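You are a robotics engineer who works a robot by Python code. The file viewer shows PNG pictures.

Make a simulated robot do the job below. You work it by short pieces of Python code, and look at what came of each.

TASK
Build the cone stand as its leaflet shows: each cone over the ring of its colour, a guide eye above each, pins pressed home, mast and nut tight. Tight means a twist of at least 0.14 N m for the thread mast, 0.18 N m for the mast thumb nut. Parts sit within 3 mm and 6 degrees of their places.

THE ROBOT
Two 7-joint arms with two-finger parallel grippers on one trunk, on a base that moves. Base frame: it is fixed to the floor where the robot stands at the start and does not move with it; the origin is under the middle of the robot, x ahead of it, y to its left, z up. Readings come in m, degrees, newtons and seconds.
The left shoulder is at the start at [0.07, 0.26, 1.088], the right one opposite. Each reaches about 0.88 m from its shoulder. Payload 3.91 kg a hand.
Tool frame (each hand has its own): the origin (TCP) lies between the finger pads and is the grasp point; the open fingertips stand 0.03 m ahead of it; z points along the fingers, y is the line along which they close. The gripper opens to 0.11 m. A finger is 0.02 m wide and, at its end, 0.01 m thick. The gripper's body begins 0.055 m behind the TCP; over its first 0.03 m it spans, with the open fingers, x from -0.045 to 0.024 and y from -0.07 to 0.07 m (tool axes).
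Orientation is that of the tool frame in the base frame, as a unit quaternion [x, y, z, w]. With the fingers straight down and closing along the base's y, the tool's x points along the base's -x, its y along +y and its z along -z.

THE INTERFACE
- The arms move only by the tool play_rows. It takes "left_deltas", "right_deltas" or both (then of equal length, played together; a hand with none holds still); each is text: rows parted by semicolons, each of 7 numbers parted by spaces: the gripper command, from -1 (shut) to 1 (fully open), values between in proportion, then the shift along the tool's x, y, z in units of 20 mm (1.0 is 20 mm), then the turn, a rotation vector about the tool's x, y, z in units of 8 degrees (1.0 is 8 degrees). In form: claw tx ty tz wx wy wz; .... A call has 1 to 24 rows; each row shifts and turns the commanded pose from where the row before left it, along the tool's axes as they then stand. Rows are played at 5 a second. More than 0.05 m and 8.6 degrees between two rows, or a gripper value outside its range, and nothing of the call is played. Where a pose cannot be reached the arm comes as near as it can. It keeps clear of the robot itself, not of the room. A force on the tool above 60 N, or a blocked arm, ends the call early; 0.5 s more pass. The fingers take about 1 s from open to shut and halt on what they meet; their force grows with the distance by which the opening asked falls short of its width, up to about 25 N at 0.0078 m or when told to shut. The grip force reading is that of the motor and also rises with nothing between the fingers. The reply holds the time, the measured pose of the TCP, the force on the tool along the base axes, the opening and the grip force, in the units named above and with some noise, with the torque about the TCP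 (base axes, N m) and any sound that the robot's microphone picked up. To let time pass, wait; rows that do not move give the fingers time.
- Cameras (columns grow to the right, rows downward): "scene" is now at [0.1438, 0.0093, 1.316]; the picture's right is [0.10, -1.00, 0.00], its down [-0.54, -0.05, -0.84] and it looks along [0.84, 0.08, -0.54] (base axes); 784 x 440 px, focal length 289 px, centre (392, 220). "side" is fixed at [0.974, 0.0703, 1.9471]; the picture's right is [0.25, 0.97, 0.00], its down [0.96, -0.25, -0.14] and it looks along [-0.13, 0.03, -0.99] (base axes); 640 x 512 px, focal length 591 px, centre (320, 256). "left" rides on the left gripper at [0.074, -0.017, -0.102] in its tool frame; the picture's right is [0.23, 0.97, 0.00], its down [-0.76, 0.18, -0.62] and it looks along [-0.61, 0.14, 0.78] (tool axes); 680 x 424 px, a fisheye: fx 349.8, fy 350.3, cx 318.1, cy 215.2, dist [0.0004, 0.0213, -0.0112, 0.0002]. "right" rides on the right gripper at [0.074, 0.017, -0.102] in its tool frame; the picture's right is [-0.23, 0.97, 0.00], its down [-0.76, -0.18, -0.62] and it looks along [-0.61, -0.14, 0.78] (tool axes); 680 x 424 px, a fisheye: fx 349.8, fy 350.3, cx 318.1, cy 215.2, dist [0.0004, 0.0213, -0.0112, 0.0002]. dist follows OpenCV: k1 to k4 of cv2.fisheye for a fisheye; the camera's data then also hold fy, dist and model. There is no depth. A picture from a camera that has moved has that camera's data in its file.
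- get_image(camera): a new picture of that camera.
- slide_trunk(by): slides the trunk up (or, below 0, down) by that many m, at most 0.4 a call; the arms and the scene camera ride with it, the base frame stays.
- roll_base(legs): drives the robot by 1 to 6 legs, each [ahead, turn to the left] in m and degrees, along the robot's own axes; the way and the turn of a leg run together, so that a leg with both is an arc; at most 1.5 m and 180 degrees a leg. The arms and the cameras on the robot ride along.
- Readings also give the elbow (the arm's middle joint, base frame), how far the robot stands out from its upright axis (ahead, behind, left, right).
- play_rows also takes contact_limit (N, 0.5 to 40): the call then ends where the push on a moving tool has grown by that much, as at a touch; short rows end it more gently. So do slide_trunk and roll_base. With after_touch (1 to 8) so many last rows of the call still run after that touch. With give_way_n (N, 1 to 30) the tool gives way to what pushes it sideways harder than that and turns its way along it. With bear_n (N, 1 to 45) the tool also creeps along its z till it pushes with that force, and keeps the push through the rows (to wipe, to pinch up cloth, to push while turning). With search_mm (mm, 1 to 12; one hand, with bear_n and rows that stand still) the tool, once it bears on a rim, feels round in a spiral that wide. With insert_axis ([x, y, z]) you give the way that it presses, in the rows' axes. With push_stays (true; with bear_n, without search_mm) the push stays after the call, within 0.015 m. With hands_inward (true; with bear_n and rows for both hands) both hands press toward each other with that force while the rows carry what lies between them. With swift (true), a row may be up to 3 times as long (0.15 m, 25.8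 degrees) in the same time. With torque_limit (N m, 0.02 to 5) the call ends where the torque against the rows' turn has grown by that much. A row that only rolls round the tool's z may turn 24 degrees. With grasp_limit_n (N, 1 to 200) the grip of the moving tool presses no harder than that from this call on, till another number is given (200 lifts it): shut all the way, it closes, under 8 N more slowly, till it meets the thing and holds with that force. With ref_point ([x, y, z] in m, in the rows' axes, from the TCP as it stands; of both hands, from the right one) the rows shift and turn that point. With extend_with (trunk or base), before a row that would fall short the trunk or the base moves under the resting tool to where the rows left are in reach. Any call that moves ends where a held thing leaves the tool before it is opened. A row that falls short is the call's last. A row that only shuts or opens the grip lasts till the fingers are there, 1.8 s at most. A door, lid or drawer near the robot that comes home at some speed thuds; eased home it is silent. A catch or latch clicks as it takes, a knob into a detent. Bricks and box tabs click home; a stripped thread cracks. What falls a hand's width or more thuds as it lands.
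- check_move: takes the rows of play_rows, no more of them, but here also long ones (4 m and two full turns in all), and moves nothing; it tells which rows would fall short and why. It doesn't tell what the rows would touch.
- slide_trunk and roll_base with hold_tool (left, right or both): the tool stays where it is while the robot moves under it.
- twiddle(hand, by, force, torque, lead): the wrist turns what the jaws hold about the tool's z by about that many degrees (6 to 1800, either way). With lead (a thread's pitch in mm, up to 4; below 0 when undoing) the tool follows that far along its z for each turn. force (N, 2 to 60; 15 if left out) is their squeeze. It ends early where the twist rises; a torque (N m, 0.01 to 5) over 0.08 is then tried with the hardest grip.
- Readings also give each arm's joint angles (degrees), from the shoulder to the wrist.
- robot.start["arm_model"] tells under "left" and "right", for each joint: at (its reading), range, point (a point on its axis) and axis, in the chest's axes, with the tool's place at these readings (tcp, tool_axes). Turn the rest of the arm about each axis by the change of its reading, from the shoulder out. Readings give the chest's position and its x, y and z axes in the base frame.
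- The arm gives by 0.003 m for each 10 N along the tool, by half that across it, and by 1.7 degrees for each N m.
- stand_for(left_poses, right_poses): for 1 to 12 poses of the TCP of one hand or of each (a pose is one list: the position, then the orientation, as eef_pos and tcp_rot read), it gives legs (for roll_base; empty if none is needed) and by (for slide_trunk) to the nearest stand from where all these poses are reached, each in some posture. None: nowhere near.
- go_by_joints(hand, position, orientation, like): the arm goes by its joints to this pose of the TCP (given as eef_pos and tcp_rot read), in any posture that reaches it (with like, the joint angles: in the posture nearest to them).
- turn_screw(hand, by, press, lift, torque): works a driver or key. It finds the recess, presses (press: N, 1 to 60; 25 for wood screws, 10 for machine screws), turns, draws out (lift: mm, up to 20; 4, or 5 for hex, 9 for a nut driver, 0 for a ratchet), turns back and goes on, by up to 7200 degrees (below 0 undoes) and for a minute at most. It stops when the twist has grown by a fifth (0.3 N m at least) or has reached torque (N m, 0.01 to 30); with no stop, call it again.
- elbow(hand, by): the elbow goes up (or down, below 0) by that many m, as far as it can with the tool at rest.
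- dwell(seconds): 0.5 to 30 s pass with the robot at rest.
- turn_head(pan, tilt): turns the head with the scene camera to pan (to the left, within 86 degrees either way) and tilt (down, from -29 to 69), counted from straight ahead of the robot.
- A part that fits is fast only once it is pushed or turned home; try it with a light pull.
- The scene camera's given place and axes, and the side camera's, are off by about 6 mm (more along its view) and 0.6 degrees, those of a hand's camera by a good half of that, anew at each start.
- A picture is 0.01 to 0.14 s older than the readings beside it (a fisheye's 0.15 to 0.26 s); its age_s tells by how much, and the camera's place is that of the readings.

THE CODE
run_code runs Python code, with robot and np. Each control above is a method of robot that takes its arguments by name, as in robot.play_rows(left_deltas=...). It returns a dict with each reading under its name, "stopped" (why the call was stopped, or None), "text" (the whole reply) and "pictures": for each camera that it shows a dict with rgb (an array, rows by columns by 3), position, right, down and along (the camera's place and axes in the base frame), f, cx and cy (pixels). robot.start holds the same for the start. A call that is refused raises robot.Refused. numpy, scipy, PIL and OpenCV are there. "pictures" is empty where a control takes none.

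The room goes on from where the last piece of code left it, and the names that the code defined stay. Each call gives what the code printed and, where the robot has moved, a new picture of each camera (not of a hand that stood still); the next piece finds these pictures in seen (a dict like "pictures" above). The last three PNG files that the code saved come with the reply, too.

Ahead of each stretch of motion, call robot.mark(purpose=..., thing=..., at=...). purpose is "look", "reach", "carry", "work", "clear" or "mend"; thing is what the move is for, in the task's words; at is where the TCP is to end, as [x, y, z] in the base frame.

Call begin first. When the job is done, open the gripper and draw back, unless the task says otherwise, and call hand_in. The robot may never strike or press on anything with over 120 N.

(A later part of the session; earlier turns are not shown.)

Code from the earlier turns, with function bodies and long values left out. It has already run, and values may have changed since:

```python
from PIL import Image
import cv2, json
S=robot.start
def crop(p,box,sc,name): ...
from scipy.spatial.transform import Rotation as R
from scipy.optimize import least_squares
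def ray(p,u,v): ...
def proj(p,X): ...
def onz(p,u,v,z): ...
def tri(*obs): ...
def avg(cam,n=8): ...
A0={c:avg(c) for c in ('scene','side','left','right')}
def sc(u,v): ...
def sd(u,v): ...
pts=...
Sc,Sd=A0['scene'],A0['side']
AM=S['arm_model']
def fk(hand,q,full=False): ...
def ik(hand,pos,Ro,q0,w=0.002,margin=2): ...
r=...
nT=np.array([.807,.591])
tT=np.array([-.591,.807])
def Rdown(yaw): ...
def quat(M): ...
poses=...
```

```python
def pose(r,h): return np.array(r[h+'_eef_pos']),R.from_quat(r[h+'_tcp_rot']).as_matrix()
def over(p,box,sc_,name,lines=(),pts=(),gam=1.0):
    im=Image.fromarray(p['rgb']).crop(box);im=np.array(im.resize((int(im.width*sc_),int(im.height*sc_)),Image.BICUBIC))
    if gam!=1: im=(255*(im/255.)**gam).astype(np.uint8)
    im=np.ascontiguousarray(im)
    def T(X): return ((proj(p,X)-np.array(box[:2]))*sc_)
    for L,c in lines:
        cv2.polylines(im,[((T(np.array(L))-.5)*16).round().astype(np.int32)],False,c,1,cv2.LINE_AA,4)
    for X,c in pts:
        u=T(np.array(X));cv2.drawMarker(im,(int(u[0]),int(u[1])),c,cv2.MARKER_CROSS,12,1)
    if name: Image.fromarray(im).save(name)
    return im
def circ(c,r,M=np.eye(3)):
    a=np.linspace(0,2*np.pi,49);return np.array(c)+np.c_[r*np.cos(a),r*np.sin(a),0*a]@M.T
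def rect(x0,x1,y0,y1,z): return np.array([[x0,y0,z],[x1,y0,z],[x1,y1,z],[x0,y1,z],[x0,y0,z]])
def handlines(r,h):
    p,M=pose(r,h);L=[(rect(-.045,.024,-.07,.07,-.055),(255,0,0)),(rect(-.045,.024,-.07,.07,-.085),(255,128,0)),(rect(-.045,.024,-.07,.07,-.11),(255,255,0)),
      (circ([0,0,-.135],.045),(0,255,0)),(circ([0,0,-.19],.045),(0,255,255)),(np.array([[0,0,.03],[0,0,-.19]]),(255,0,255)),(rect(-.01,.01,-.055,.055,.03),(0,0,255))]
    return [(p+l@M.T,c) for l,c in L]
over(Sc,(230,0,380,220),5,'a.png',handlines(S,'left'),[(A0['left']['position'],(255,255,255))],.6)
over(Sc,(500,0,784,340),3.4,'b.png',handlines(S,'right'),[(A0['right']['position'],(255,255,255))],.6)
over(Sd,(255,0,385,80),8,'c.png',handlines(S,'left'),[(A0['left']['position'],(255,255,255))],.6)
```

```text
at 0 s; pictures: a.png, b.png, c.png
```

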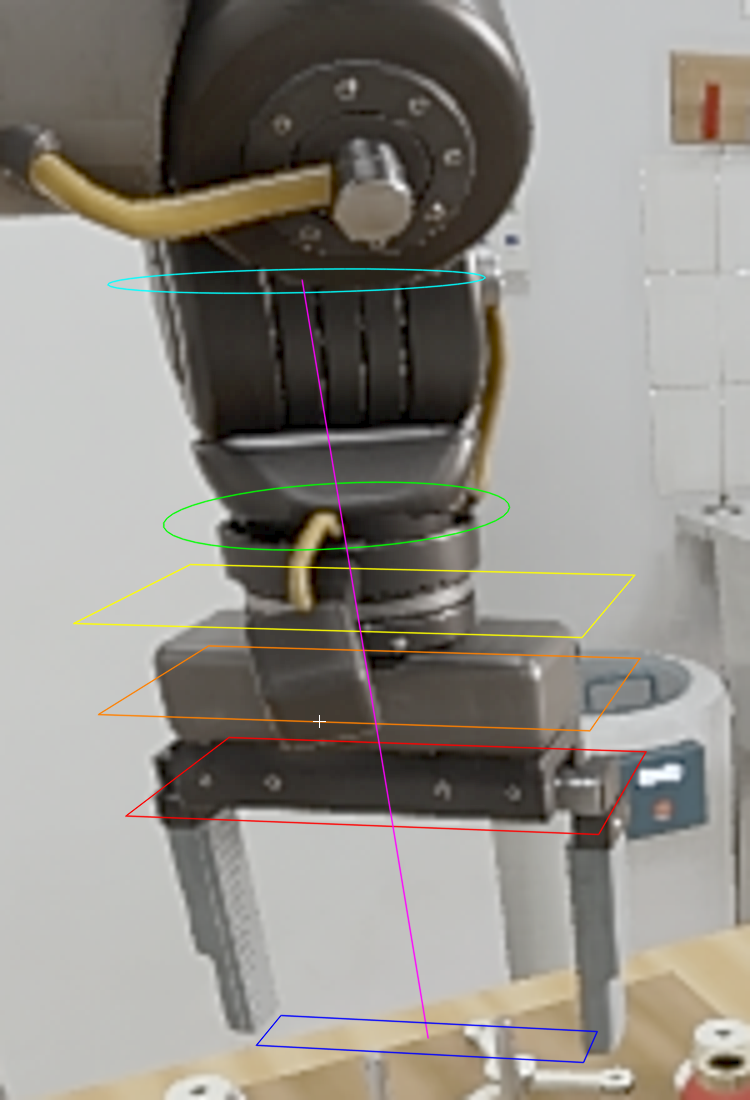

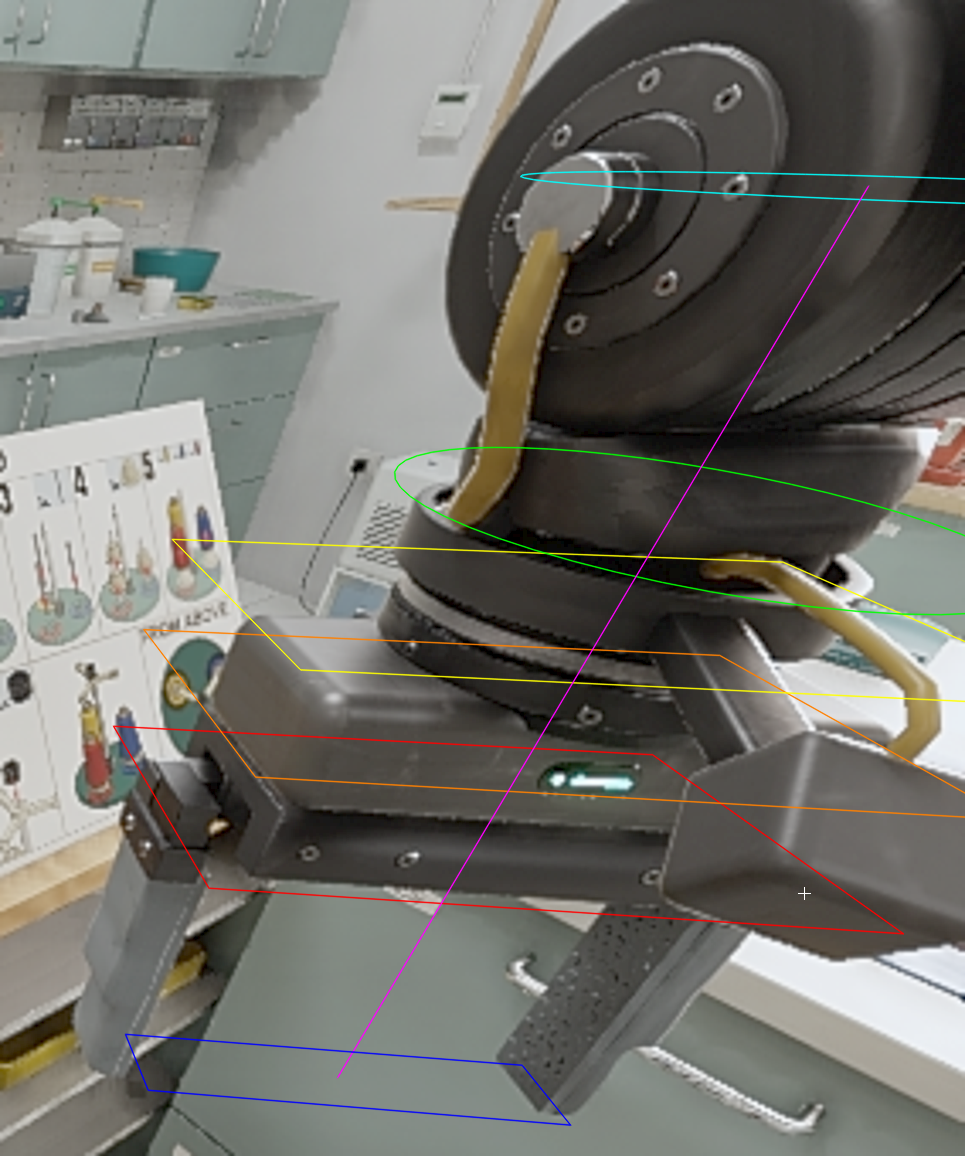

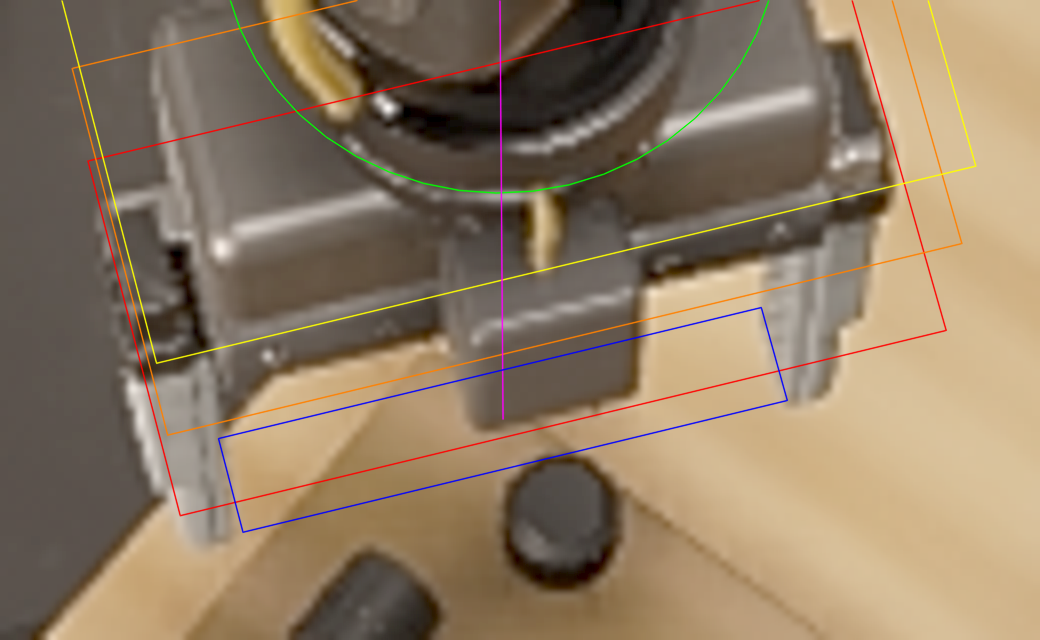

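```python
def Raz(az,tilt=0): # fingers down, tool x (camera side) toward azimuth az
    return Rdown(az-180)@R.from_euler('y',tilt,degrees=True).as_matrix()
def Rz(a): return R.from_euler('z',a,degrees=True).as_matrix()
def nt(n,t,z): return np.r_[n*nT+t*tT,z]
LT=np.array([[.7647,-.0308,1.1256],[1.0085,-.3701,1.1218],[.643,-.1174,.865]])
leafpts=np.array([LT[0]+a*(LT[1]-LT[0])+b*(LT[2]-LT[0]) for a in np.linspace(0,1,40) for b in np.linspace(0,1,15)])
def armclear(hand,q,c,h):
    p,r,ps,ax=fk(hand,q,True);W=ps@Rz(h).T+c
    seg=np.vstack([np.linspace(W[1],W[3],15),np.linspace(W[3],W[4],12),np.linspace(W[4],W[5],5),np.linspace(W[5],W[6],4)])
    return np.min(np.linalg.norm(seg[:,None]-leafpts[None],axis=2)),W
def family(hand,pos,Ro,c,h):
    p=Rz(-h)@(np.array(pos)-c);r=Rz(-h)@Ro;out=[]
    for q0 in ([30,10,0,80,0,-90,0],[30,40,-30,80,-30,-70,0],[50,70,-60,80,-60,-40,30],[100,50,-90,80,-70,0,90],[130,15,-118,80,-80,45,140]):
        q0=np.array(q0,float)
        q,e,a=ik(hand,p,r,q0)
        if e<1 and a<.5:
            cl,W=armclear(hand,q,c,h);out.append((q.round(0),round(cl,3),W[3].round(2)))
    return out
T={'red':([.9,-.033,.943],66),'blue':([1.003,-.022,.943],6),'top':([.949,0,1.17],40),'h1':([.75,.39,.925],60),'nut':([.479,.209,.905],90),'bluec':([.678,.017,.96],36),'pin1':([.625,.2975,.985],36)}
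for n,t,h,z in [(.115,-.47,0,1.25),(.115,-.47,0,1.35)]:
    c=nt(n,t,z);print('STAND',c,h)
    for k,(p,az) in T.items():
        for o in family('left',p,Raz(az),c,h): print(' ',k,*o)
```

```text
STAND [ 0.3706 -0.3113  1.25  ] 0
  red [ 90.  37. -99.  97. -81.  -1.  36.] 0.109 [0.76 0.15 1.25]
  red [  93.   37. -104.   98.  -78.    1.   37.] 0.109 [0.76 0.15 1.26]
  red [ 103.   33. -123.  100.  -63.    7.   41.] 0.109 [0.77 0.13 1.31]
  blue [  93.   25. -107.   64.  -77.    9.  -45.] 0.161 [0.8  0.08 1.26]
  blue [  93.   25. -108.   64.  -76.   10.  -44.] 0.163 [0.8  0.08 1.26]
  blue [  93.   25. -107.   64.  -77.    9.  -44.] 0.162 [0.8  0.08 1.26]
  blue [ 103.   21. -134.   71.  -56.   24.  -32.] 0.18 [0.8  0.06 1.31]
  top [ 126.   29. -122.   82.  -82.   32.   -3.] 0.246 [0.73 0.11 1.44]
  top [ 126.   29. -123.   82.  -81.   32.   -3.] 0.246 [0.73 0.11 1.44]
  top [ 126.   29. -123.   82.  -81.   32.   -3.] 0.246 [0.73 0.11 1.44]
  top [ 130.   27. -132.   85.  -72.   37.    0.] 0.246 [0.72 0.1  1.46]
  h1 [ 70.  80. -78.  70. -82.  -0. -41.] 0.332 [0.53 0.32 1.23]
  h1 [ 75.  81. -84.  70. -81.   1. -40.] 0.332 [0.53 0.32 1.23]
  h1 [  89.   81. -103.   72.  -77.    4.  -38.] 0.333 [0.53 0.32 1.24]
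  h1 [ 108.   79. -128.   74.  -71.    9.  -35.] 0.334 [0.54 0.32 1.26]
  nut [-11. 117. -74. 139.  -4. -22.   9.] 0.347 [0.48 0.3  1.39]
  nut [ 16. 115. -85. 139. -23. -22.  11.] 0.347 [0.41 0.31 1.38]
  nut [  82.  119. -111.  140.  -67.  -19.   16.] 0.347 [0.28 0.29 1.26]
  nut [  94.  122. -115.  141.  -78.  -18.   17.] 0.347 [0.26 0.28 1.22]
  pin1 [ 13. 114. -45. 119. -53.   7. -35.] 0.347 [0.43 0.3  1.39]
  pin1 [ 36. 107. -53. 118. -69.   5. -37.] 0.347 [0.4  0.32 1.33]
  pin1 [ 55. 104. -65. 117. -78.   3. -38.] 0.347 [0.4  0.32 1.3 ]
  pin1 [ 64. 103. -71. 117. -82.   2. -39.] 0.347 [0.39 0.32 1.28]
STAND [ 0.3706 -0.3113  1.35  ] 0
  red [ 72.  35. -88.  87. -81. -14.  26.] 0.109 [0.75 0.14 1.25]
  red [ 75.  35. -94.  88. -77. -12.  28.] 0.109 [0.76 0.14 1.26]
  red [  79.   35. -101.   89.  -73.   -9.   30.] 0.109 [0.76 0.14 1.28]
  red [  90.   31. -122.   92.  -58.   -1.   36.] 0.109 [0.78 0.12 1.33]
  blue [  48.    0.   26.   51.  -75. -110. -119.] 0.012 [ 0.74 -0.03  1.12]
  blue [ 74.  22. -85.  47. -80. -10. -60.] 0.159 [0.79 0.06 1.26]
  blue [ 78.  22. -95.  50. -75.  -3. -56.] 0.169 [0.79 0.06 1.27]
  blue [  81.   22. -106.   54.  -70.    5.  -50.] 0.18 [0.8  0.06 1.29]
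  blue [  89.   20. -127.   60.  -56.   17.  -38.] 0.189 [0.8  0.05 1.32]
  top [ 111.   34. -112.   86.  -82.   18.    0.] 0.246 [0.75 0.14 1.46]
  top [ 111.   34. -112.   86.  -81.   18.    0.] 0.246 [0.75 0.14 1.46]
  top [ 113.   33. -116.   87.  -79.   20.    1.] 0.246 [0.75 0.13 1.47]
  top [ 119.   30. -129.   89.  -67.   25.    5.] 0.246 [0.75 0.12 1.5 ]
  h1 [  25.   26.   61.   72.  -32. -108. -153.] 0.237 [0.59 0.14 1.06]
  h1 [ 42.  73. -55.  59. -74.  -5. -48.] 0.361 [0.54 0.3  1.26]
  h1 [ 49.  74. -68.  61. -70.  -1. -45.] 0.363 [0.55 0.3  1.27]
  h1 [  71.   75. -102.   65.  -60.    8.  -37.] 0.366 [0.56 0.31 1.3 ]
  h1 [  85.   74. -124.   67.  -53.   13.  -32.] 0.367 [0.57 0.31 1.32]
  nut [-10.  99. -71. 127.  -9. -27.   7.] 0.363 [0.46 0.33 1.38]
  nut [  41.  100. -113.  127.  -21.  -28.    6.] 0.363 [0.41 0.33 1.37]
  nut [  43.  100. -114.  127.  -22.  -28.    6.] 0.363 [0.41 0.33 1.37]
  nut [  70.  104. -134.  127.  -31.  -28.    5.] 0.363 [0.37 0.32 1.35]
  bluec [ 69.  56. -97. 138. -82. -26.  26.] 0.092 [0.66 0.25 1.26]
  bluec [ 69.  56. -97. 138. -82. -26.  26.] 0.092 [0.66 0.25 1.26]
  bluec [  75.   56. -105.  138.  -77.  -26.   26.] 0.092 [0.67 0.24 1.28]
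  bluec [  87.   52. -124.  137.  -65.  -27.   25.] 0.092 [0.69 0.23 1.32]
  pin1 [  1. 104. -44. 112. -45.  -2. -38.] 0.357 [0.46 0.32 1.42]
  pin1 [ 34.  99. -68. 112. -57.  -5. -41.] 0.357 [0.43 0.33 1.38]
  pin1 [  78.   98. -103.  111.  -66.   -7.  -43.] 0.357 [0.41 0.33 1.35]
  pin1 [ 109.  101. -126.  110.  -74.   -9.  -45.] 0.357 [0.4  0.33 1.32]
at 0 s; pictures: none, as the robot has not moved
```

```python
def fingerlines(r,h):
    p,M=pose(r,h);o=r[h+'_opening']/2;L=[]
    for s in (-1,1):
        l=np.array([[-.01,s*o,-.04],[-.01,s*o,.03],[.01,s*o,.03],[.01,s*o,-.04]]);l=np.vstack([np.linspace(l[i],l[i+1],8) for i in range(3)])
        L.append((p+l@M.T,(255,0,0)))
    return L
over(A0['left'],(60,60,560,320),2.4,'a.png',fingerlines(S,'left'),gam=.8)
over(A0['right'],(60,60,560,320),2.4,'b.png',fingerlines(S,'right'),gam=.6)
a=over(A0['left'],(125,55,205,115),10,None);b=over(Sd,(225,55,345,165),6.667,None)
Image.fromarray(np.vstack([a[:,:800],b[:,:800]])).save('c.png')
```

```text
at 0 s; pictures: a.png, b.png, c.png
```

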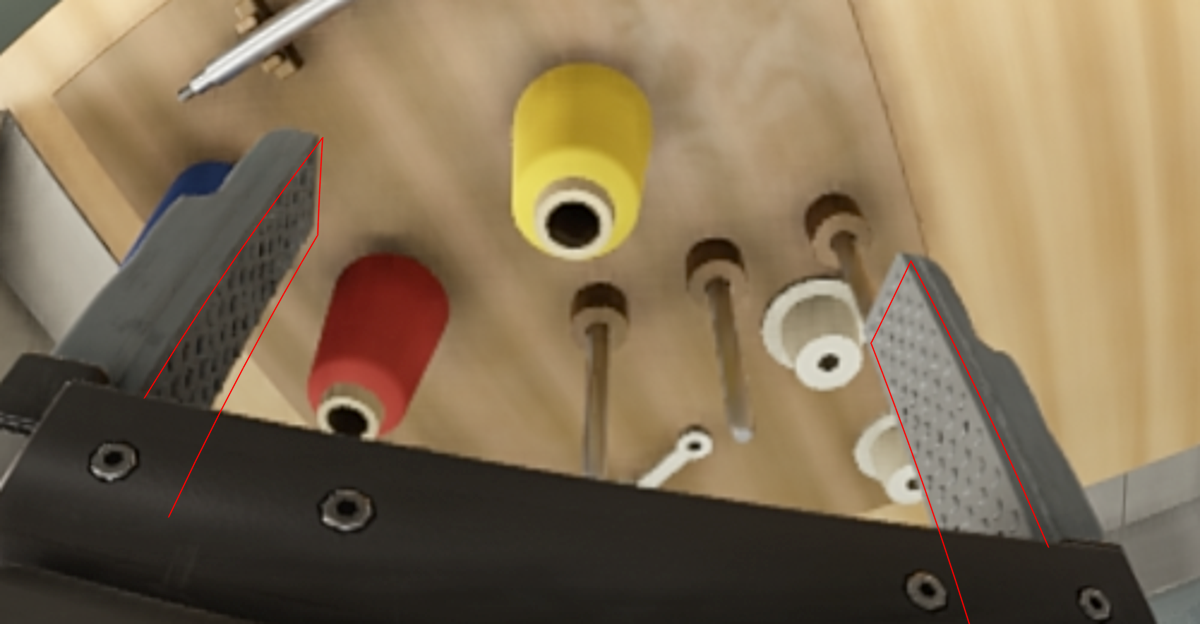

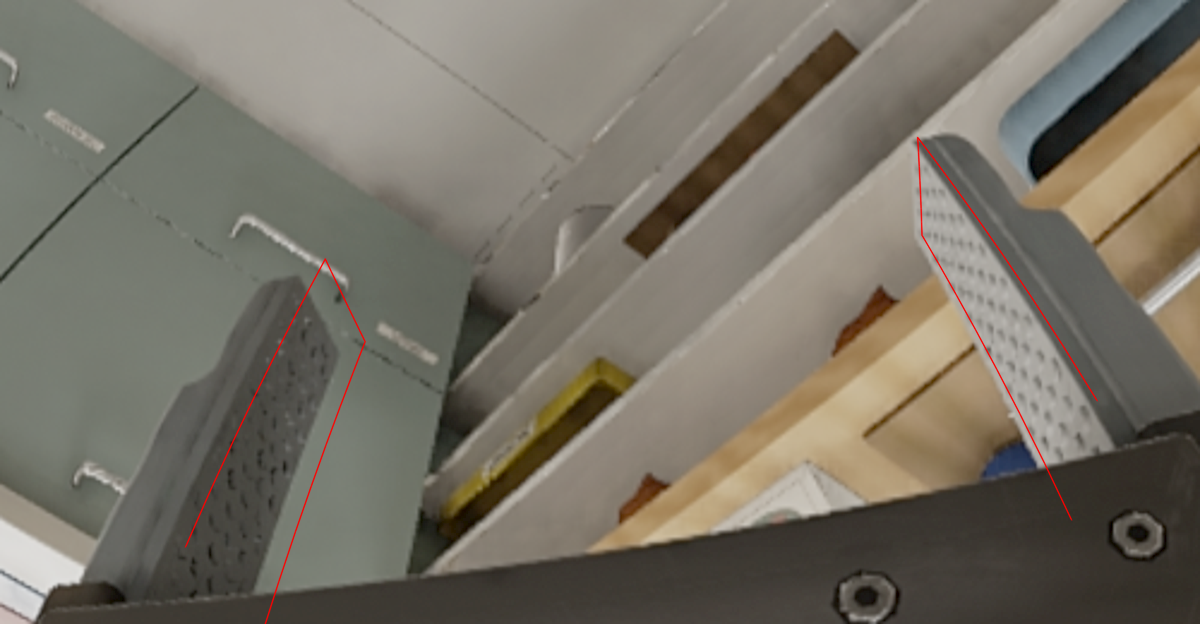

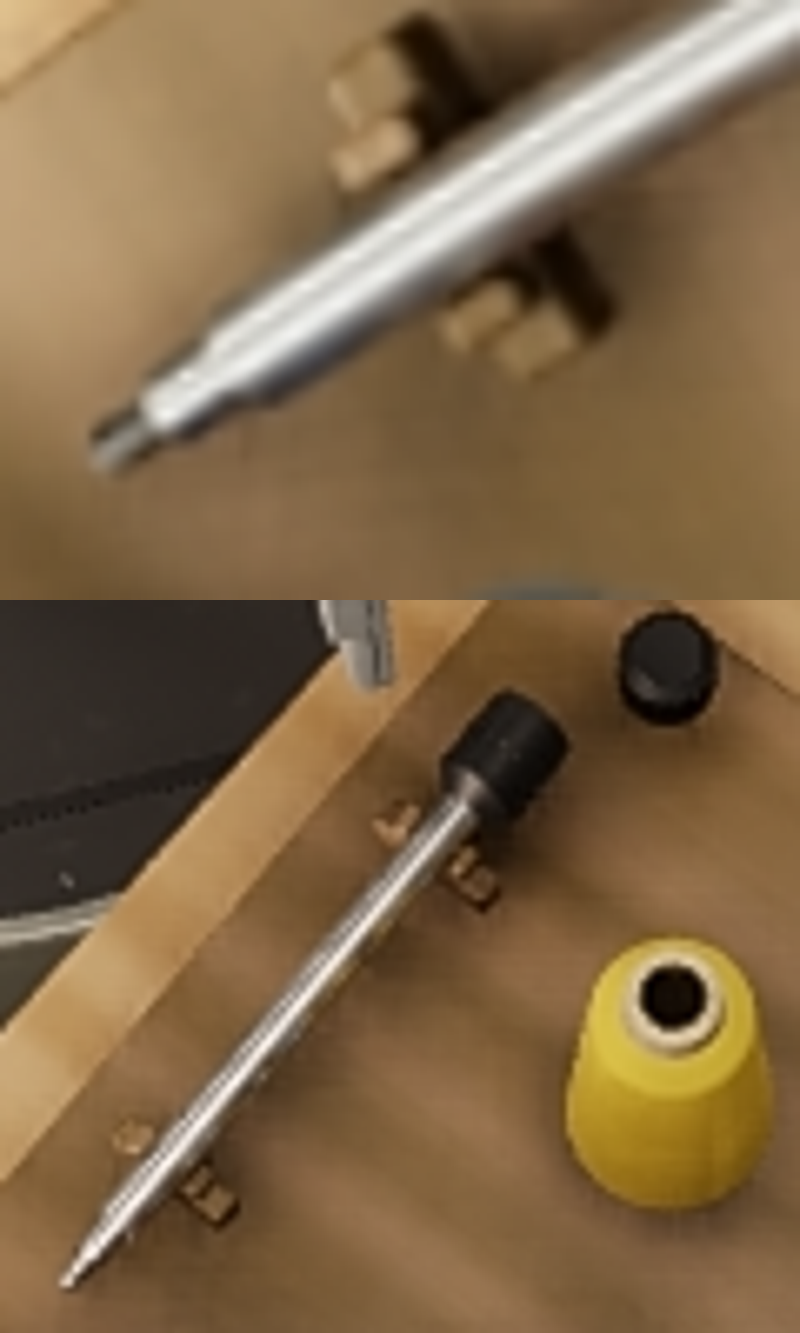

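```python
CAMS=['scene','side','left','right']
CAL={c:np.zeros(6) for c in CAMS}   # mm, deg in camera axes
def cor(p,c,cal=None):
    e=CAL[c] if cal is None else cal
    M=np.c_[p['right'],p['down'],p['along']];U,_,V=np.linalg.svd(M);M=U@V
    q=dict(p);q['position']=p['position']+M@e[:3]/1000
    M=M@cv2.Rodrigues(np.radians(e[3:]))[0];q['right'],q['down'],q['along']=M.T
    return q
VIEWS={};OBS=[];FOBS=[];PT={}
def addview(name,c,p,r=None): VIEWS[name]=(c,p,r)
def add(view,box,s,d,sig=.5):
    for k,(u,v) in d.items():
        OBS[:]=[o for o in OBS if not(o[0]==view and o[1]==k)]
        OBS.append((view,k,box[0]+u/s,box[1]+v/s,sig))
for c in CAMS: addview(c+'0',c,A0[c],S)
for k,(a,b) in pts.items():
    OBS.append(('scene0',k,a[1],a[2],.5));OBS.append(('side0',k,b[1],b[2],.5))
add('left0',(100,0),3,dict(yel=(597,460),red=(314,706),h2=(915,633),h1=(1020,786),pin2=(808,721),eye1=(748,737),masttip=(106,301),mastj=(553,37)))
add('left0',(60,60),2.4,dict(tc3=(54,96)))
add('right0',(480,60),4,dict(yel=(538,711),h2=(627,683),h1=(688,751),pin1=(770,722),pin2=(657,824),pin3=(537,917),nut=(561,251),mastj=(408,358)),.7)
add('right0',(60,60),2.4,dict(tc3=(864,437)),.7)
add('scene0',(240,170),5,dict(mastj=(503,655),mastend=(420,690)),.8)
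add('side0',(225,55),6.667,dict(mastj=(470,198),mastend=(541,116),masttip=(65,686)),.7)
add('right0',(480,60),4,dict(mastend=(477,288)),1)
for v,L in (('left0',[(1,-1,322,137),(-1,-1,317,226),(1,1,902,254),(-1,1,866,332)]),('right0',[(1,-1,301,278),(-1,-1,339,352),(1,1,914,141),(-1,1,915,231)])):
    for sx,sy,u,w in L: FOBS.append((v,v[:-1],sx,sy,60+u/2.4,60+w/2.4,.8))
for sx,sy,u,w in [(1,-1,583,1052),(1,1,255,1035),(-1,1,279,1005)]: pass
SAMEZ=[['yel','red','blue'],['pin1','pin2','pin3'],['h1','h2','h3'],['bY','bB','bR'],['tc1','tc2','tc3'],['eye1','eye2'],['masttip','mastj','mastend']]
def ba(show=True):
    names=sorted({o[1] for o in OBS});names=[n for n in names if sum(o[1]==n for o in OBS)>1]
    for n in names:
        if n not in PT: PT[n]=tri(*[(cor(VIEWS[o[0]][1],VIEWS[o[0]][0]),o[2],o[3]) for o in OBS if o[1]==n])[0]
    ix={n:i for i,n in enumerate(names)};vs=list(VIEWS)
    x0=np.r_[np.concatenate([CAL[c] for c in CAMS]),0,0,np.zeros(6*len(vs)),np.concatenate([PT[n]*1000 for n in names])]
    G={v:[o for o in OBS if o[0]==v and o[1] in ix] for v in vs};k0=26+6*len(vs)
    def f(x,lab=False):
        X=x[k0:].reshape(-1,3)/1000;res=[];L=[]
        for j,v in enumerate(vs):
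            c,p,r=VIEWS[v];i=CAMS.index(c);q0=cor(p,c,x[6*i:6*i+6]);q=cor(q0,c,x[26+6*j:32+6*j])
            if G[v]:
                e=proj(q,X[[ix[o[1]] for o in G[v]]])-np.array([o[2:4] for o in G[v]]);res.append((e/np.array([o[4] for o in G[v]])[:,None]).ravel())
                L+=[(v,o[1],ee) for o,ee in zip(G[v],e)]
            for o in FOBS:
                if o[0]==v:
                    tp,M=pose(r,o[1]);e=proj(q0,tp+M@np.array([o[2]*(.01+x[24]/1000),o[3]*r[o[1]+'_opening']/2,.03+x[25]/1000]))-o[4:6];res.append(e/o[6]);L.append((v,'fing',e))
            res.append(x[26+6*j:32+6*j]/np.array([.2]*3+[.05]*3))
        for i,c in enumerate(CAMS): res.append(x[6*i:6*i+6]/(np.array([4,4,7,.4,.4,.4])*(1 if i<2 else .6)))
        res.append(x[24:26]/[.7,.4])
        for g in SAMEZ:
            z=X[[ix[n] for n in g if n in ix],2]*1000;res.append((z-z.mean())/.15)
        return L if lab else np.concatenate(res)
    s=least_squares(f,x0,loss='soft_l1',f_scale=2)
    for i,c in enumerate(CAMS): CAL[c]=s.x[6*i:6*i+6]
    sd_=np.sqrt(np.diag(np.linalg.inv(s.jac.T@s.jac)))
    for n in names: PT[n]=s.x[k0+3*ix[n]:k0+3*ix[n]+3]/1000
    print({c:CAL[c].round(2) for c in CAMS},s.x[24:26]);print('big',[(v,n,e.round(1)) for v,n,e in f(s.x,True) if np.hypot(*e)>1.3])
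    for n in names:
        if show is True or (show and n in show): print(n,PT[n],sd_[k0+3*ix[n]:k0+3*ix[n]+3].round(1))
    return s
_=ba()
d=PT['mastend']-PT['masttip'];print(np.linalg.norm(d),np.degrees(np.arctan2(d[1],d[0])),np.linalg.norm(PT['mastj']-PT['masttip']))
```

```text
{'scene': array([-0.5 ,  1.66, -3.27, -0.23,  0.32, -0.51]), 'side': array([ 2.06,  0.43, -0.16, -0.02, -0.09,  0.03]), 'left': array([ 1.34,  1.9 , -1.78,  0.07, -0.2 ,  0.23]), 'right': array([ 2.54, -2.39,  5.74, -0.1 ,  0.15,  0.52])} [-0.8477 -0.0359]
big [('side0', 'mastj', array([-1.5,  1. ])), ('right0', 'fing', array([-0.3, -1.8])), ('right0', 'fing', array([0.8, 1.6]))]
bB [ 1.0043 -0.0253  0.8841] [2.6 1.7 2.2]
bR [ 0.901  -0.0362  0.8841] [2.2 1.5 2.2]
bY [0.9437 0.0588 0.8841] [2.4 1.4 2.2]
blue [0.6773 0.0149 0.9594] [1.5 1.1 1.4]
eye1 [0.771  0.2723 0.8715] [1.8 1.3 1.9]
eye2 [0.8301 0.1856 0.8715] [2.  1.3 1.9]
h1 [0.7499 0.3913 0.8985] [1.8 1.7 1.8]
h2 [0.6817 0.3109 0.8985] [1.4 1.3 1.8]
h3 [0.8425 0.1245 0.8985] [2.  1.2 1.8]
mastend [0.4862 0.1675 0.8843] [1.2 1.3 1.6]
mastj [0.5065 0.1397 0.8843] [0.8 0.7 1.6]
masttip [ 0.6149 -0.0006  0.8842] [1.2 1.  1.6]
nut [0.4771 0.2078 0.8818] [1.1 1.2 1.8]
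pin1 [0.6244 0.2978 0.9827] [1.3 1.2 1.4]
pin2 [0.6614 0.2509 0.9827] [1.3 0.9 1.4]
pin3 [0.6972 0.2028 0.9827] [1.4 1.1 1.4]
red [0.7118 0.1023 0.9594] [1.4 0.8 1.4]
stud [ 0.9494 -0.0014  0.8827] [2.4 1.5 2.7]
tc1 [0.7658 0.4557 0.8612] [2.  2.  1.7]
tc2 [0.9786 0.1804 0.8611] [2.5 1.6 1.7]
tc3 [ 0.6322 -0.0858  0.8611] [1.3 1.  1.7]
yel [0.6043 0.1763 0.9594] [1.  0.6 1.4]
0.2117021386353216 127.41123888419112 0.17725904189588315
at 0 s; pictures: none, as the robot has not moved
```

```python
from scipy.spatial.transform import Slerp
ST=dict(S);GRIP={'left':1.,'right':1.}
def gv(o): return float(np.clip(o/.055-1,-1,1))
def now(n=1):
    global ST
    return ST
def upd(r):
    global ST
    if 'left_eef_pos' in r or 'right_eef_pos' in r: ST={**ST,**r}
    return r
def azof(M): return np.degrees(np.arctan2(M[1,0],M[0,0]))
def rep(r,hands=('left',)):
    upd(r);print('stopped:',r.get('stopped'),'t',r.get('time_s'))
    for h in hands:
        p,M=pose(ST,h);print(h,p,'az',round(azof(M),1),'z',M[:,2],'F',ST[h+'_wrist_force'],'T',ST[h+'_torque'],'open',ST[h+'_opening'],ST[h+'_grip_force'],'\n  q',ST[h+'_joint angles'],'elbow',ST[h+'_elbow'])
    known=set(S.keys())
    for l in r['text'].split('\n'):
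        if l.split(':')[0] not in known: print('  >',l)
def dense(p0,R0,wps,blend=.04):
    P_=[np.array(p0,float)]+[np.array(w[0],float) for w in wps];Rs=[R0]+[w[1] for w in wps];n=len(P_)
    Ls=[np.linalg.norm(P_[i+1]-P_[i]) for i in range(n-1)];pp=[];ss=[];a=P_[0];sa=0
    for i in range(1,n):
        if i<n-1:
            b=wps[i-1][2] if len(wps[i-1])>2 else blend
            b1=min(b,Ls[i-1]*(.95 if i==1 else .5));b2=min(b,Ls[i]*(.95 if i==n-2 else .5))
            f1=b1/max(Ls[i-1],1e-9);f2=b2/max(Ls[i],1e-9)
            e=P_[i]+(P_[i-1]-P_[i])*f1;g=P_[i]+(P_[i+1]-P_[i])*f2
        else: e=P_[i];f1=0
        for t in np.linspace(0,1,40,endpoint=False): pp.append(a+(e-a)*t);ss.append(sa+(i-f1-sa)*t)
        if i<n-1:
            for t in np.linspace(0,1,30,endpoint=False):
                pp.append((1-t)**2*e+2*t*(1-t)*P_[i]+t*t*g);ss.append((1-t)**2*(i-f1)+2*t*(1-t)*i+t*t*(i+f2))
            a=g;sa=i+f2
    pp.append(P_[-1]);ss.append(n-1);pp=np.array(pp);ss=np.array(ss)
    cum=np.r_[0,np.cumsum(np.maximum(Ls,1e-4))];keys=[i for i in range(n) if Rs[i] is not None]
    sl=Slerp(cum[keys],R.from_matrix(np.array([Rs[i] for i in keys])))
    return pp,np.interp(ss,np.arange(n),cum),sl
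def costs(D,v,w):
    pp,ss,sl=D;rr=sl(ss);da=np.degrees((rr[1:]*rr[:-1].inv()).magnitude());dp=np.linalg.norm(np.diff(pp,axis=0),axis=1)
    return np.r_[0,np.cumsum(np.maximum(dp/v,da/w)+1e-9)]
def prof(N):
    i=np.arange(N);return np.minimum(1,np.minimum((i+.8)/2.5,(N-i-.4)/3))
def sample(D,c,N):
    pp,ss,sl=D;s=np.cumsum(prof(N));s=s/s[-1]*c[-1]
    return [(np.array([np.interp(x,c,pp[:,k]) for k in range(3)]),sl(np.interp(x,c,ss)).as_matrix()) for x in s]
def torows(p,M,poses,g):
    rows=[]
    for (q,Q),gg in zip(poses,g):
        rows.append(np.r_[gg,M.T@(q-p)/.02,np.degrees(R.from_matrix(M.T@Q).as_rotvec())/8]);p,M=q,Q
    return rows
def txt(rows): return '; '.join(' '.join('%.4f'%x for x in r) for r in rows)
def plan(v=.045,w=8.3,tail=0,**H):
    # H: hand=dict(wps=[(pos,R[,blend])], g=grip on the way, gat=fraction at which it is ordered, gend=grip after arrival)
    D={h:dense(*pose(ST,h),H[h]['wps']) for h in H};C={h:costs(D[h],v,w) for h in H};N=1
    while prof(N).sum()<max(c[-1] for c in C.values()): N+=1
    out={}
    for h in H:
        ps=sample(D[h],C[h],N);g=[H[h].get('g',GRIP[h]) if i>=H[h].get('gat',0)*N else GRIP[h] for i in range(N)]
        ps+=[ps[-1]]*tail;g+=[H[h].get('gend',g[-1])]*tail
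        out[h]=dict(poses=ps,rows=torows(*pose(ST,h),ps,g))
    return out
def chest(): return np.array(ST['chest position']),np.array(ST['chest axes']).T
def sim(pl,every=4):
    c,Cx=chest()
    for h in pl:
        q=np.array(ST[h+'_joint angles']);n=len(pl[h]['poses']);print(h,n,'rows')
        for i,(p,M) in enumerate(pl[h]['poses']):
            q,e,a=ik(h,Cx.T@(p-c),Cx.T@M,q,w=.02,margin=.2)
            if i%every==0 or i==n-1 or e>2: print(' ',i,p.round(3),q.round(0),round(e,1),round(a,1))
def check(pl):
    print(robot.check_move(**{h+'_deltas':txt(pl[h]['rows'][:24]) for h in pl})['text'])
def run(pl,**kw):
    n=len(next(iter(pl.values()))['rows']);k=int(np.ceil(n/24));cuts=np.linspace(0,n,k+1).round().astype(int)
    for a,b in zip(cuts[:-1],cuts[1:]):
        r=upd(robot.play_rows(**{h+'_deltas':txt(pl[h]['rows'][a:b]) for h in pl},**kw))
        for h in pl: GRIP[h]=float(pl[h]['rows'][b-1][0])
        if r.get('stopped'): break
    rep(r,tuple(pl));return r
md=(PT['mastend']-PT['masttip']);md[2]=0;md/=np.linalg.norm(md)
Gm=PT['masttip']+md*.115
pl=plan(right=dict(wps=[([.50,.03,1.07],None,.08),([Gm[0],Gm[1],.975],Raz(127.5))],g=gv(.04)),
        left=dict(wps=[([.43,.33,1.125],Raz(150))],g=gv(.04)))
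sim(pl);check(pl)
# hand-over pose, trunk 0.21 higher
def Rside(psi): z=np.array([np.cos(np.radians(psi)),np.sin(np.radians(psi)),0]);x=np.array([0,0,-1.]);return np.c_[x,np.cross(z,x),z]
c=np.array([0,0,1.297])
q=np.array(ST['right_joint angles'])
for p,M in pl['right']['poses']: q,e,a=ik('right',p-[0,0,1.087],M,q,w=.02,margin=.2)
q,e,a=ik('right',np.r_[Gm[:2],.902-1.087],Raz(127.5),q,w=.02,margin=.2);print(q);qg=q
for psi,pos in ((20,[.5,.05,1.17]),(45,[.47,.08,1.17]),(60,[.45,.1,1.17])):
    D=dense(np.r_[Gm[:2],1.112],Raz(127.5),[(pos,Rside(psi))]);cc=costs(D,.045,8.3);q=qg;print(psi,cc[-1])
    for i,(p,M) in enumerate(sample(D,cc,18)):
        q,e,a=ik('right',p-c,M,q,w=.02,margin=.2)
        if i%4==1: print('  ',q.round(0),round(e,1),round(a,1))
```

```text
right 11 rows
  0 [ 0.354 -0.161  1.113] [ 138.   27.  -88.  125.  -83.   49. -166.] 0.0 0.0
  4 [ 0.451 -0.035  1.085] [ 133.    5.  -99.   96.  -80.   42. -155.] 0.0 0.0
  8 [0.533 0.075 1.   ] [ 123.  -17. -114.   62.  -75.   43. -143.] 0.0 0.0
  10 [0.545 0.091 0.975] [ 120.  -21. -117.   56.  -74.   44. -141.] 0.0 0.0
left 11 rows
  0 [0.54  0.183 1.103] [ 136.   15. -118.   83.  -84.   45.  148.] 0.0 0.0
  4 [0.491 0.248 1.113] [ 142.   27. -119.   98.  -84.   45.  137.] 0.0 0.0
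  8 [0.44  0.317 1.123] [ 152.   36. -126.  108.  -84.   46.  121.] 0.0 0.0
  10 [0.43  0.33  1.125] [ 154.   38. -128.  109.  -84.   47.  117.] 0.0 0.0
every row is in reach
[ 111.1907  -19.6538 -115.3776   59.0608  -71.6631   33.6503 -137.8164]
20 13.309124342906609
   [ 113.  -18. -114.   67.  -71.   26. -136.] 0.0 0.0
   [ 120.  -18. -114.   91.  -70.    0. -129.] 0.0 0.0
   [ 124.  -23. -118.  108.  -76.  -25. -120.] 0.0 0.0
   [ 123.  -23. -124.  120.  -84.  -50. -119.] 11.6 7.9
   [ 123.  -23. -132.  124.  -84.  -68. -123.] 21.5 13.8
45 14.990429337176124
   [ 113.  -17. -113.   69.  -69.   24. -135.] 0.0 0.0
   [ 119.  -14. -112.   97.  -65.   -7. -131.] 0.0 0.0
   [ 123.  -17. -118.  116.  -66.  -38. -128.] 0.0 0.0
   [ 119.  -23. -127.  126.  -84.  -73. -118.] 2.7 1.7
   [ 106.  -10. -122.  128.  -82.  -98. -151.] 0.0 0.0
60 16.112820689468915
   [ 113.  -16. -112.   70.  -69.   24. -135.] 0.0 0.0
   [ 118.  -11. -111.  101.  -61.  -10. -133.] 0.0 0.0
   [ 120.  -11. -116.  120.  -57.  -46. -141.] 0.0 0.0
   [ 130.  -23. -142.  128.  -12.  -78. -172.] 4.6 4.9
   [ 114.  -23. -139.  126.  -84. -109. -127.] 4.0 2.3
at 0 s; pictures: scene, side
```

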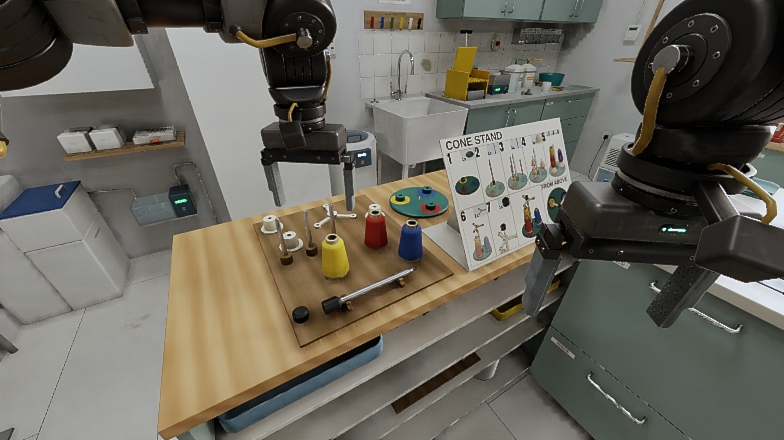

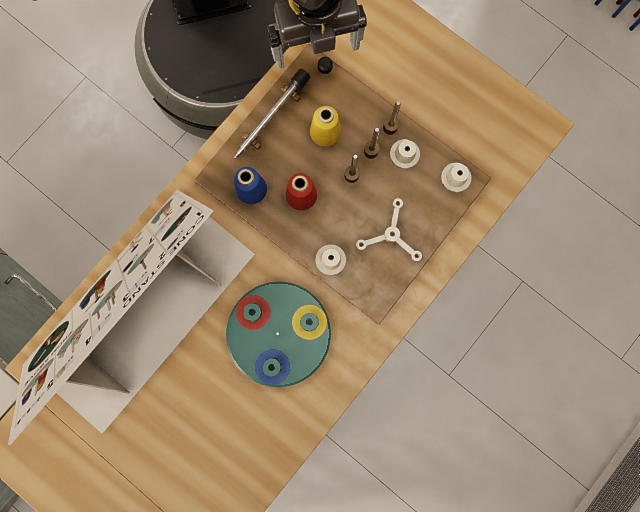

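```python
def marg(h,q): rg=np.array(AM[h]['range']);return np.minimum(q-rg[:,0],rg[:,1]-q).min()
for psi in (20,45,70):
  for pos in ([.5,-.08,1.17],[.55,-.05,1.15],[.5,0,1.12],[.45,-.1,1.1]):
    D=dense(np.r_[Gm[:2],1.112],Raz(127.5),[(pos,Rside(psi))]);cc=costs(D,.045,8.3);q=qg;mm=99;em=0
    for i,(p,M) in enumerate(sample(D,cc,14)):
        q,e,a=ik('right',p-c,M,q,w=.02,margin=.2);mm=min(mm,marg('right',q));em=max(em,e)
    _,_,ps,_=fk('right',q,True)
    print(psi,pos,q.round(0),round(em,1),'elb',(ps[3]+c).round(2),'j5',(ps[4]+c).round(2))
for pos in ([.5,-.08,1.335],[.5,0,1.285],[.45,-.1,1.265],[.5,-.05,1.3]):
    q,e,a=ik('left',np.array(pos)-c,Raz(135),np.array(ST['left_joint angles']),w=.02,margin=.2);_,_,ps,_=fk('left',q,True);print(pos,q.round(0),e,a,(ps[3]+c).round(2),(ps[4]+c).round(2))
for psi,pos in ((45,[.47,.08,1.17]),(60,[.45,.1,1.17]),(30,[.52,.05,1.17])):
  for q0 in ([30,10,-40,90,0,0,20],[60,30,-70,90,0,0,70]):
    q,e,a=ik('right',np.array(pos)-c,Rside(psi),np.array(q0,float));_,_,ps,_=fk('right',q,True);print(psi,q.round(0),round(e,1),(ps[3]+c).round(2))
```

```text
20 [0.5, -0.08, 1.17] [ 117.    1. -147.  139.  -37. -105. -172.] 20.9 elb [ 0.42 -0.25  1.44] j5 [ 0.35 -0.15  1.24]
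20 [0.55, -0.05, 1.15] [  90.   14. -107.  126.  -84. -101. -172.] 12.7 elb [ 0.44 -0.32  1.29] j5 [ 0.39 -0.11  1.22]
20 [0.5, 0, 1.12] [ 117.  -23. -143.  126.  -84.  -76. -116.] 27.3 elb [ 0.39 -0.1   1.43] j5 [ 0.32 -0.02  1.22]
20 [0.45, -0.1, 1.1] [ 103.    5. -147.  141.  -44. -115. -172.] 35.6 elb [ 0.44 -0.27  1.35] j5 [ 0.33 -0.17  1.18]
45 [0.5, -0.08, 1.17] [ 112.    1. -146.  137.  -84. -115. -133.] 2.3 elb [ 0.43 -0.25  1.42] j5 [ 0.35 -0.15  1.22]
45 [0.55, -0.05, 1.15] [ 108.   -4. -147.  124.  -84. -113. -128.] 8.6 elb [ 0.44 -0.22  1.39] j5 [ 0.38 -0.11  1.19]
45 [0.5, 0, 1.12] [ 103.   -8. -142.  126.  -83. -112. -136.] 0.1 elb [ 0.44 -0.19  1.36] j5 [ 0.35 -0.08  1.17]
45 [0.45, -0.1, 1.1] [  95.   14. -132.  144.  -84. -115. -158.] 8.7 elb [ 0.44 -0.33  1.31] j5 [ 0.32 -0.17  1.19]
70 [0.5, -0.08, 1.17] [ 115.   -3. -147.  140.  -84. -115. -131.] 29.8 elb [ 0.42 -0.23  1.43] j5 [ 0.34 -0.14  1.23]
70 [0.55, -0.05, 1.15] [ 110.   -6. -147.  127.  -84. -115. -128.] 35.4 elb [ 0.43 -0.2   1.4 ] j5 [ 0.37 -0.1   1.2 ]
70 [0.5, 0, 1.12] [ 107.  -13. -147.  128.  -84. -115. -129.] 24.5 elb [ 0.43 -0.16  1.38] j5 [ 0.34 -0.08  1.18]
70 [0.45, -0.1, 1.1] [ 105.   -0. -147.  144.  -84. -115. -143.] 28.3 elb [ 0.44 -0.24  1.37] j5 [ 0.31 -0.15  1.2 ]
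[0.5, -0.08, 1.335] [ 143.  -21. -127.   62.  -62.   69.  128.] 0.0130706576132442 0.0072403802832546075 [0.29 0.1  1.56] [ 0.43 -0.09  1.55]
[0.5, 0, 1.285] [ 135.   -4. -112.   81.  -72.   48.  129.] 0.0027482168509369827 0.0016482639231156532 [0.35 0.21 1.55] [ 0.44 -0.01  1.53]
[0.45, -0.1, 1.265] [ 134.  -16. -106.   77.  -71.   47.  139.] 0.0029911465102291637 0.001331998530826347 [0.33 0.13 1.54] [ 0.39 -0.1   1.51]
[0.5, -0.05, 1.3] [ 137.  -13. -117.   71.  -70.   55.  127.] 0.006786847345027669 0.003742864986959693 [0.33 0.15 1.55] [ 0.44 -0.06  1.53]
45 [ 25.   5. -51. 129.   4. -52.  19.] 0.0 [ 0.25 -0.27  0.96]
45 [ 45.  14. -78. 129.  33. -53.  23.] 0.0 [ 0.34 -0.33  1.04]
60 [ 33.  11. -50. 127. -21. -41.  46.] 0.0 [ 0.29 -0.31  0.99]
60 [ 53.  20. -78. 127.   7. -41.  51.] 0.0 [ 0.36 -0.36  1.08]
30 [ 25.  -1. -54. 124.  35. -52.  -8.] 0.0 [ 0.24 -0.23  0.96]
30 [ 47.   9. -83. 124.  64. -55.   0.] 0.0 [ 0.35 -0.29  1.04]
at 0 s; pictures: none, as the robot has not moved
```

```python
HO=np.array([.46,.08,1.17]);psi=50
qh,e,a=ik('right',HO-c,Rside(psi),np.array([55,20,-80,127,15,-45,40.]));print(qh)
for s in np.linspace(0,1,11):
    p,M,ps,_=fk('right',qg+(qh-qg)*s,True);p=p+c
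    print(round(s,1),p.round(2),'knob',(p+M@[.097,0,.018]).round(2),'tip',(p+M@[-.115,0,.018]).round(2),'j6',(ps[5]+c).round(2),'elb',(ps[3]+c).round(2))
```

```text
[ 49.0335  18.3644 -80.2218 129.4936  24.4381 -50.021   34.7359]
0.0 [0.54 0.09 1.11] knob [0.49 0.17 1.09] tip [ 0.62 -0.    1.09] j6 [0.54 0.09 1.3 ] elb [ 0.4  -0.11  1.41]
0.1 [0.53 0.12 1.07] knob [0.48 0.21 1.06] tip [0.58 0.02 1.03] j6 [0.53 0.09 1.25] elb [ 0.42 -0.13  1.38]
0.2 [0.5  0.16 1.04] knob [0.48 0.25 1.05] tip [0.53 0.06 0.98] j6 [0.51 0.09 1.21] elb [ 0.43 -0.15  1.34]
0.3 [0.48 0.19 1.02] knob [0.48 0.28 1.06] tip [0.47 0.1  0.95] j6 [0.49 0.09 1.19] elb [ 0.44 -0.18  1.31]
0.4 [0.45 0.22 1.03] knob [0.48 0.3  1.08] tip [0.4  0.15 0.95] j6 [0.46 0.08 1.17] elb [ 0.44 -0.2   1.27]
0.5 [0.43 0.23 1.06] knob [0.5  0.29 1.11] tip [0.35 0.21 0.98] j6 [0.43 0.07 1.16] elb [ 0.44 -0.23  1.23]
0.6 [0.42 0.23 1.09] knob [0.51 0.26 1.12] tip [0.31 0.24 1.04] j6 [0.41 0.06 1.15] elb [ 0.43 -0.25  1.19]
0.7 [0.42 0.22 1.12] knob [0.52 0.22 1.12] tip [0.31 0.26 1.13] j6 [0.39 0.03 1.16] elb [ 0.42 -0.28  1.15]
0.8 [0.43 0.18 1.15] knob [0.52 0.17 1.1 ] tip [0.35 0.24 1.21] j6 [0.37 0.01 1.16] elb [ 0.4  -0.3   1.12]
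0.9 [0.45 0.14 1.17] knob [0.5  0.13 1.08] tip [0.41 0.18 1.27] j6 [ 0.35 -0.03  1.17] elb [ 0.38 -0.33  1.09]
1.0 [0.46 0.08 1.17] knob [0.47 0.09 1.07] tip [0.47 0.09 1.28] j6 [ 0.34 -0.07  1.17] elb [ 0.35 -0.35  1.06]
at 0 s; pictures: none, as the robot has not moved
```

```python
def longway(R0,R1,fr):
    rv=R.from_matrix(R0.T@R1).as_rotvec();a=np.linalg.norm(rv);rv=rv/a*(a-2*np.pi)
    return R0@R.from_rotvec(rv*fr).as_matrix()
p0=np.r_[Gm[:2],1.112];q=qg;ok=True
for s in np.linspace(0,1,21):
    M=longway(Raz(127.5),Rside(60),s);p=p0+(HO-p0)*s
    q,e,a=ik('right',p-c,M,q,w=.02,margin=.2);ps=fk('right',q,True)[2]
    if round(s*20)%2==0: print(round(s,2),q.round(0),round(e,1),'knob',(p+M@[.097,0,.018]).round(2),'tip',(p+M@[-.115,0,.018]).round(2),'j6',(ps[5]+c).round(2),'elb',(ps[3]+c).round(2))
robot.mark(purpose='reach',thing='thread mast',at=[Gm[0],Gm[1],.902])
r=run(pl)
def shot(name,c,n=4):
    p=avg(c,n);addview(name,c,p,dict(ST));return cor(p,c)
def V(name): return cor(VIEWS[name][1],VIEWS[name][0])
def marks(names=None): return [(PT[n],(255,0,255)) for n in (names or PT)]
for c_ in ('right','left','scene'): shot(c_+'1',c_)
over(V('right1'),(0,0,680,424),1.8,'a.png',fingerlines(ST,'right')+[(np.linspace(PT['masttip'],PT['mastend'],20),(0,255,0))],marks())
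over(V('left1'),(0,0,680,424),1.8,'b.png',[],marks())
print(robot.get_image(camera='side').keys())
```

```text
0.0 [ 111.  -20. -115.   59.  -72.   34. -138.] 0.0 knob [0.49 0.17 1.09] tip [ 0.61 -0.    1.09] j6 [0.54 0.09 1.3 ] elb [ 0.4  -0.11  1.41]
0.1 [ 118.  -23. -143.   59.  -29.   68. -100.] 2.1 knob [0.5  0.18 1.11] tip [ 0.57 -0.02  1.09] j6 [0.59 0.08 1.3 ] elb [ 0.38 -0.1   1.43]
0.2 [ 110.  -22. -145.   47.  -21.   88.  -80.] 0.0 knob [0.51 0.19 1.13] tip [ 0.53 -0.02  1.09] j6 [0.63 0.07 1.28] elb [ 0.4  -0.1   1.39]
0.3 [ 102.  -18. -137.   40.  -28.   98.  -70.] 0.0 knob [0.53 0.19 1.13] tip [ 0.48 -0.02  1.1 ] j6 [0.66 0.04 1.25] elb [ 0.42 -0.12  1.35]
0.4 [  96.  -13. -125.   40.  -40.   99.  -63.] 0.0 knob [0.54 0.18 1.13] tip [ 0.44 -0.01  1.13] j6 [0.66 0.   1.21] elb [ 0.43 -0.15  1.32]
0.5 [  89.   -5. -105.   43.  -62.   90.  -62.] 0.0 knob [0.55 0.17 1.12] tip [0.41 0.01 1.16] j6 [ 0.65 -0.04  1.17] elb [ 0.44 -0.19  1.28]
0.6 [ 69.   4. -60.  57. -76.  55. -44.] 0.0 knob [0.55 0.15 1.11] tip [0.4  0.04 1.19] j6 [ 0.61 -0.07  1.14] elb [ 0.43 -0.26  1.18]
0.7 [ 49.   7. -36.  81. -66.  32. -12.] 0.0 knob [0.55 0.13 1.09] tip [0.4  0.06 1.23] j6 [ 0.55 -0.09  1.13] elb [ 0.37 -0.29  1.07]
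0.8 [ 35.   6. -27. 100. -58.  11.  12.] 0.0 knob [0.53 0.12 1.08] tip [0.41 0.08 1.26] j6 [ 0.49 -0.1   1.12] elb [ 0.31 -0.29  1.  ]
0.9 [ 26.   3. -24. 115. -52. -12.  30.] 0.0 knob [0.5  0.1  1.07] tip [0.44 0.09 1.28] j6 [ 0.42 -0.1   1.14] elb [ 0.26 -0.27  0.97]
1.0 [ 22.  -1. -25. 127. -49. -40.  47.] 0.0 knob [0.47 0.1  1.07] tip [0.47 0.1  1.28] j6 [ 0.37 -0.08  1.17] elb [ 0.24 -0.24  0.96]
stopped: None t 3.0
right [0.5439 0.0892 0.9759] az 127.8 z [ 0.0054 -0.0026 -1.    ] F [-0.2, 0.4, 0.5] T [-0.04, 0.01, 0.02] open 0.0397 0.1 
  q [122.7, -20.6, -121.6, 60.7, -65.6, 47.1, -134.8] elbow [0.3694, -0.1026, 1.2593]
left [0.4293 0.3298 1.1241] az 150.0 z [-0.003  -0.0033 -1.    ] F [0.0, -0.7, 0.1] T [0.0, 0.02, 0.0] open 0.0401 0.1 
  q [157.9, 35.3, -134.9, 109.9, -76.7, 48.7, 118.4] elbow [0.2086, 0.4606, 1.375]
  > left joints allow a turn about the tool's z of: [290.0, -50.0]
  > right joints allow a turn about the tool's z of: [320.0, 0.0]
dict_keys(['stopped', 'text', 'taken', 'pictures'])
at 3 s; pictures: scene, right, left, side, a.png, b.png
```

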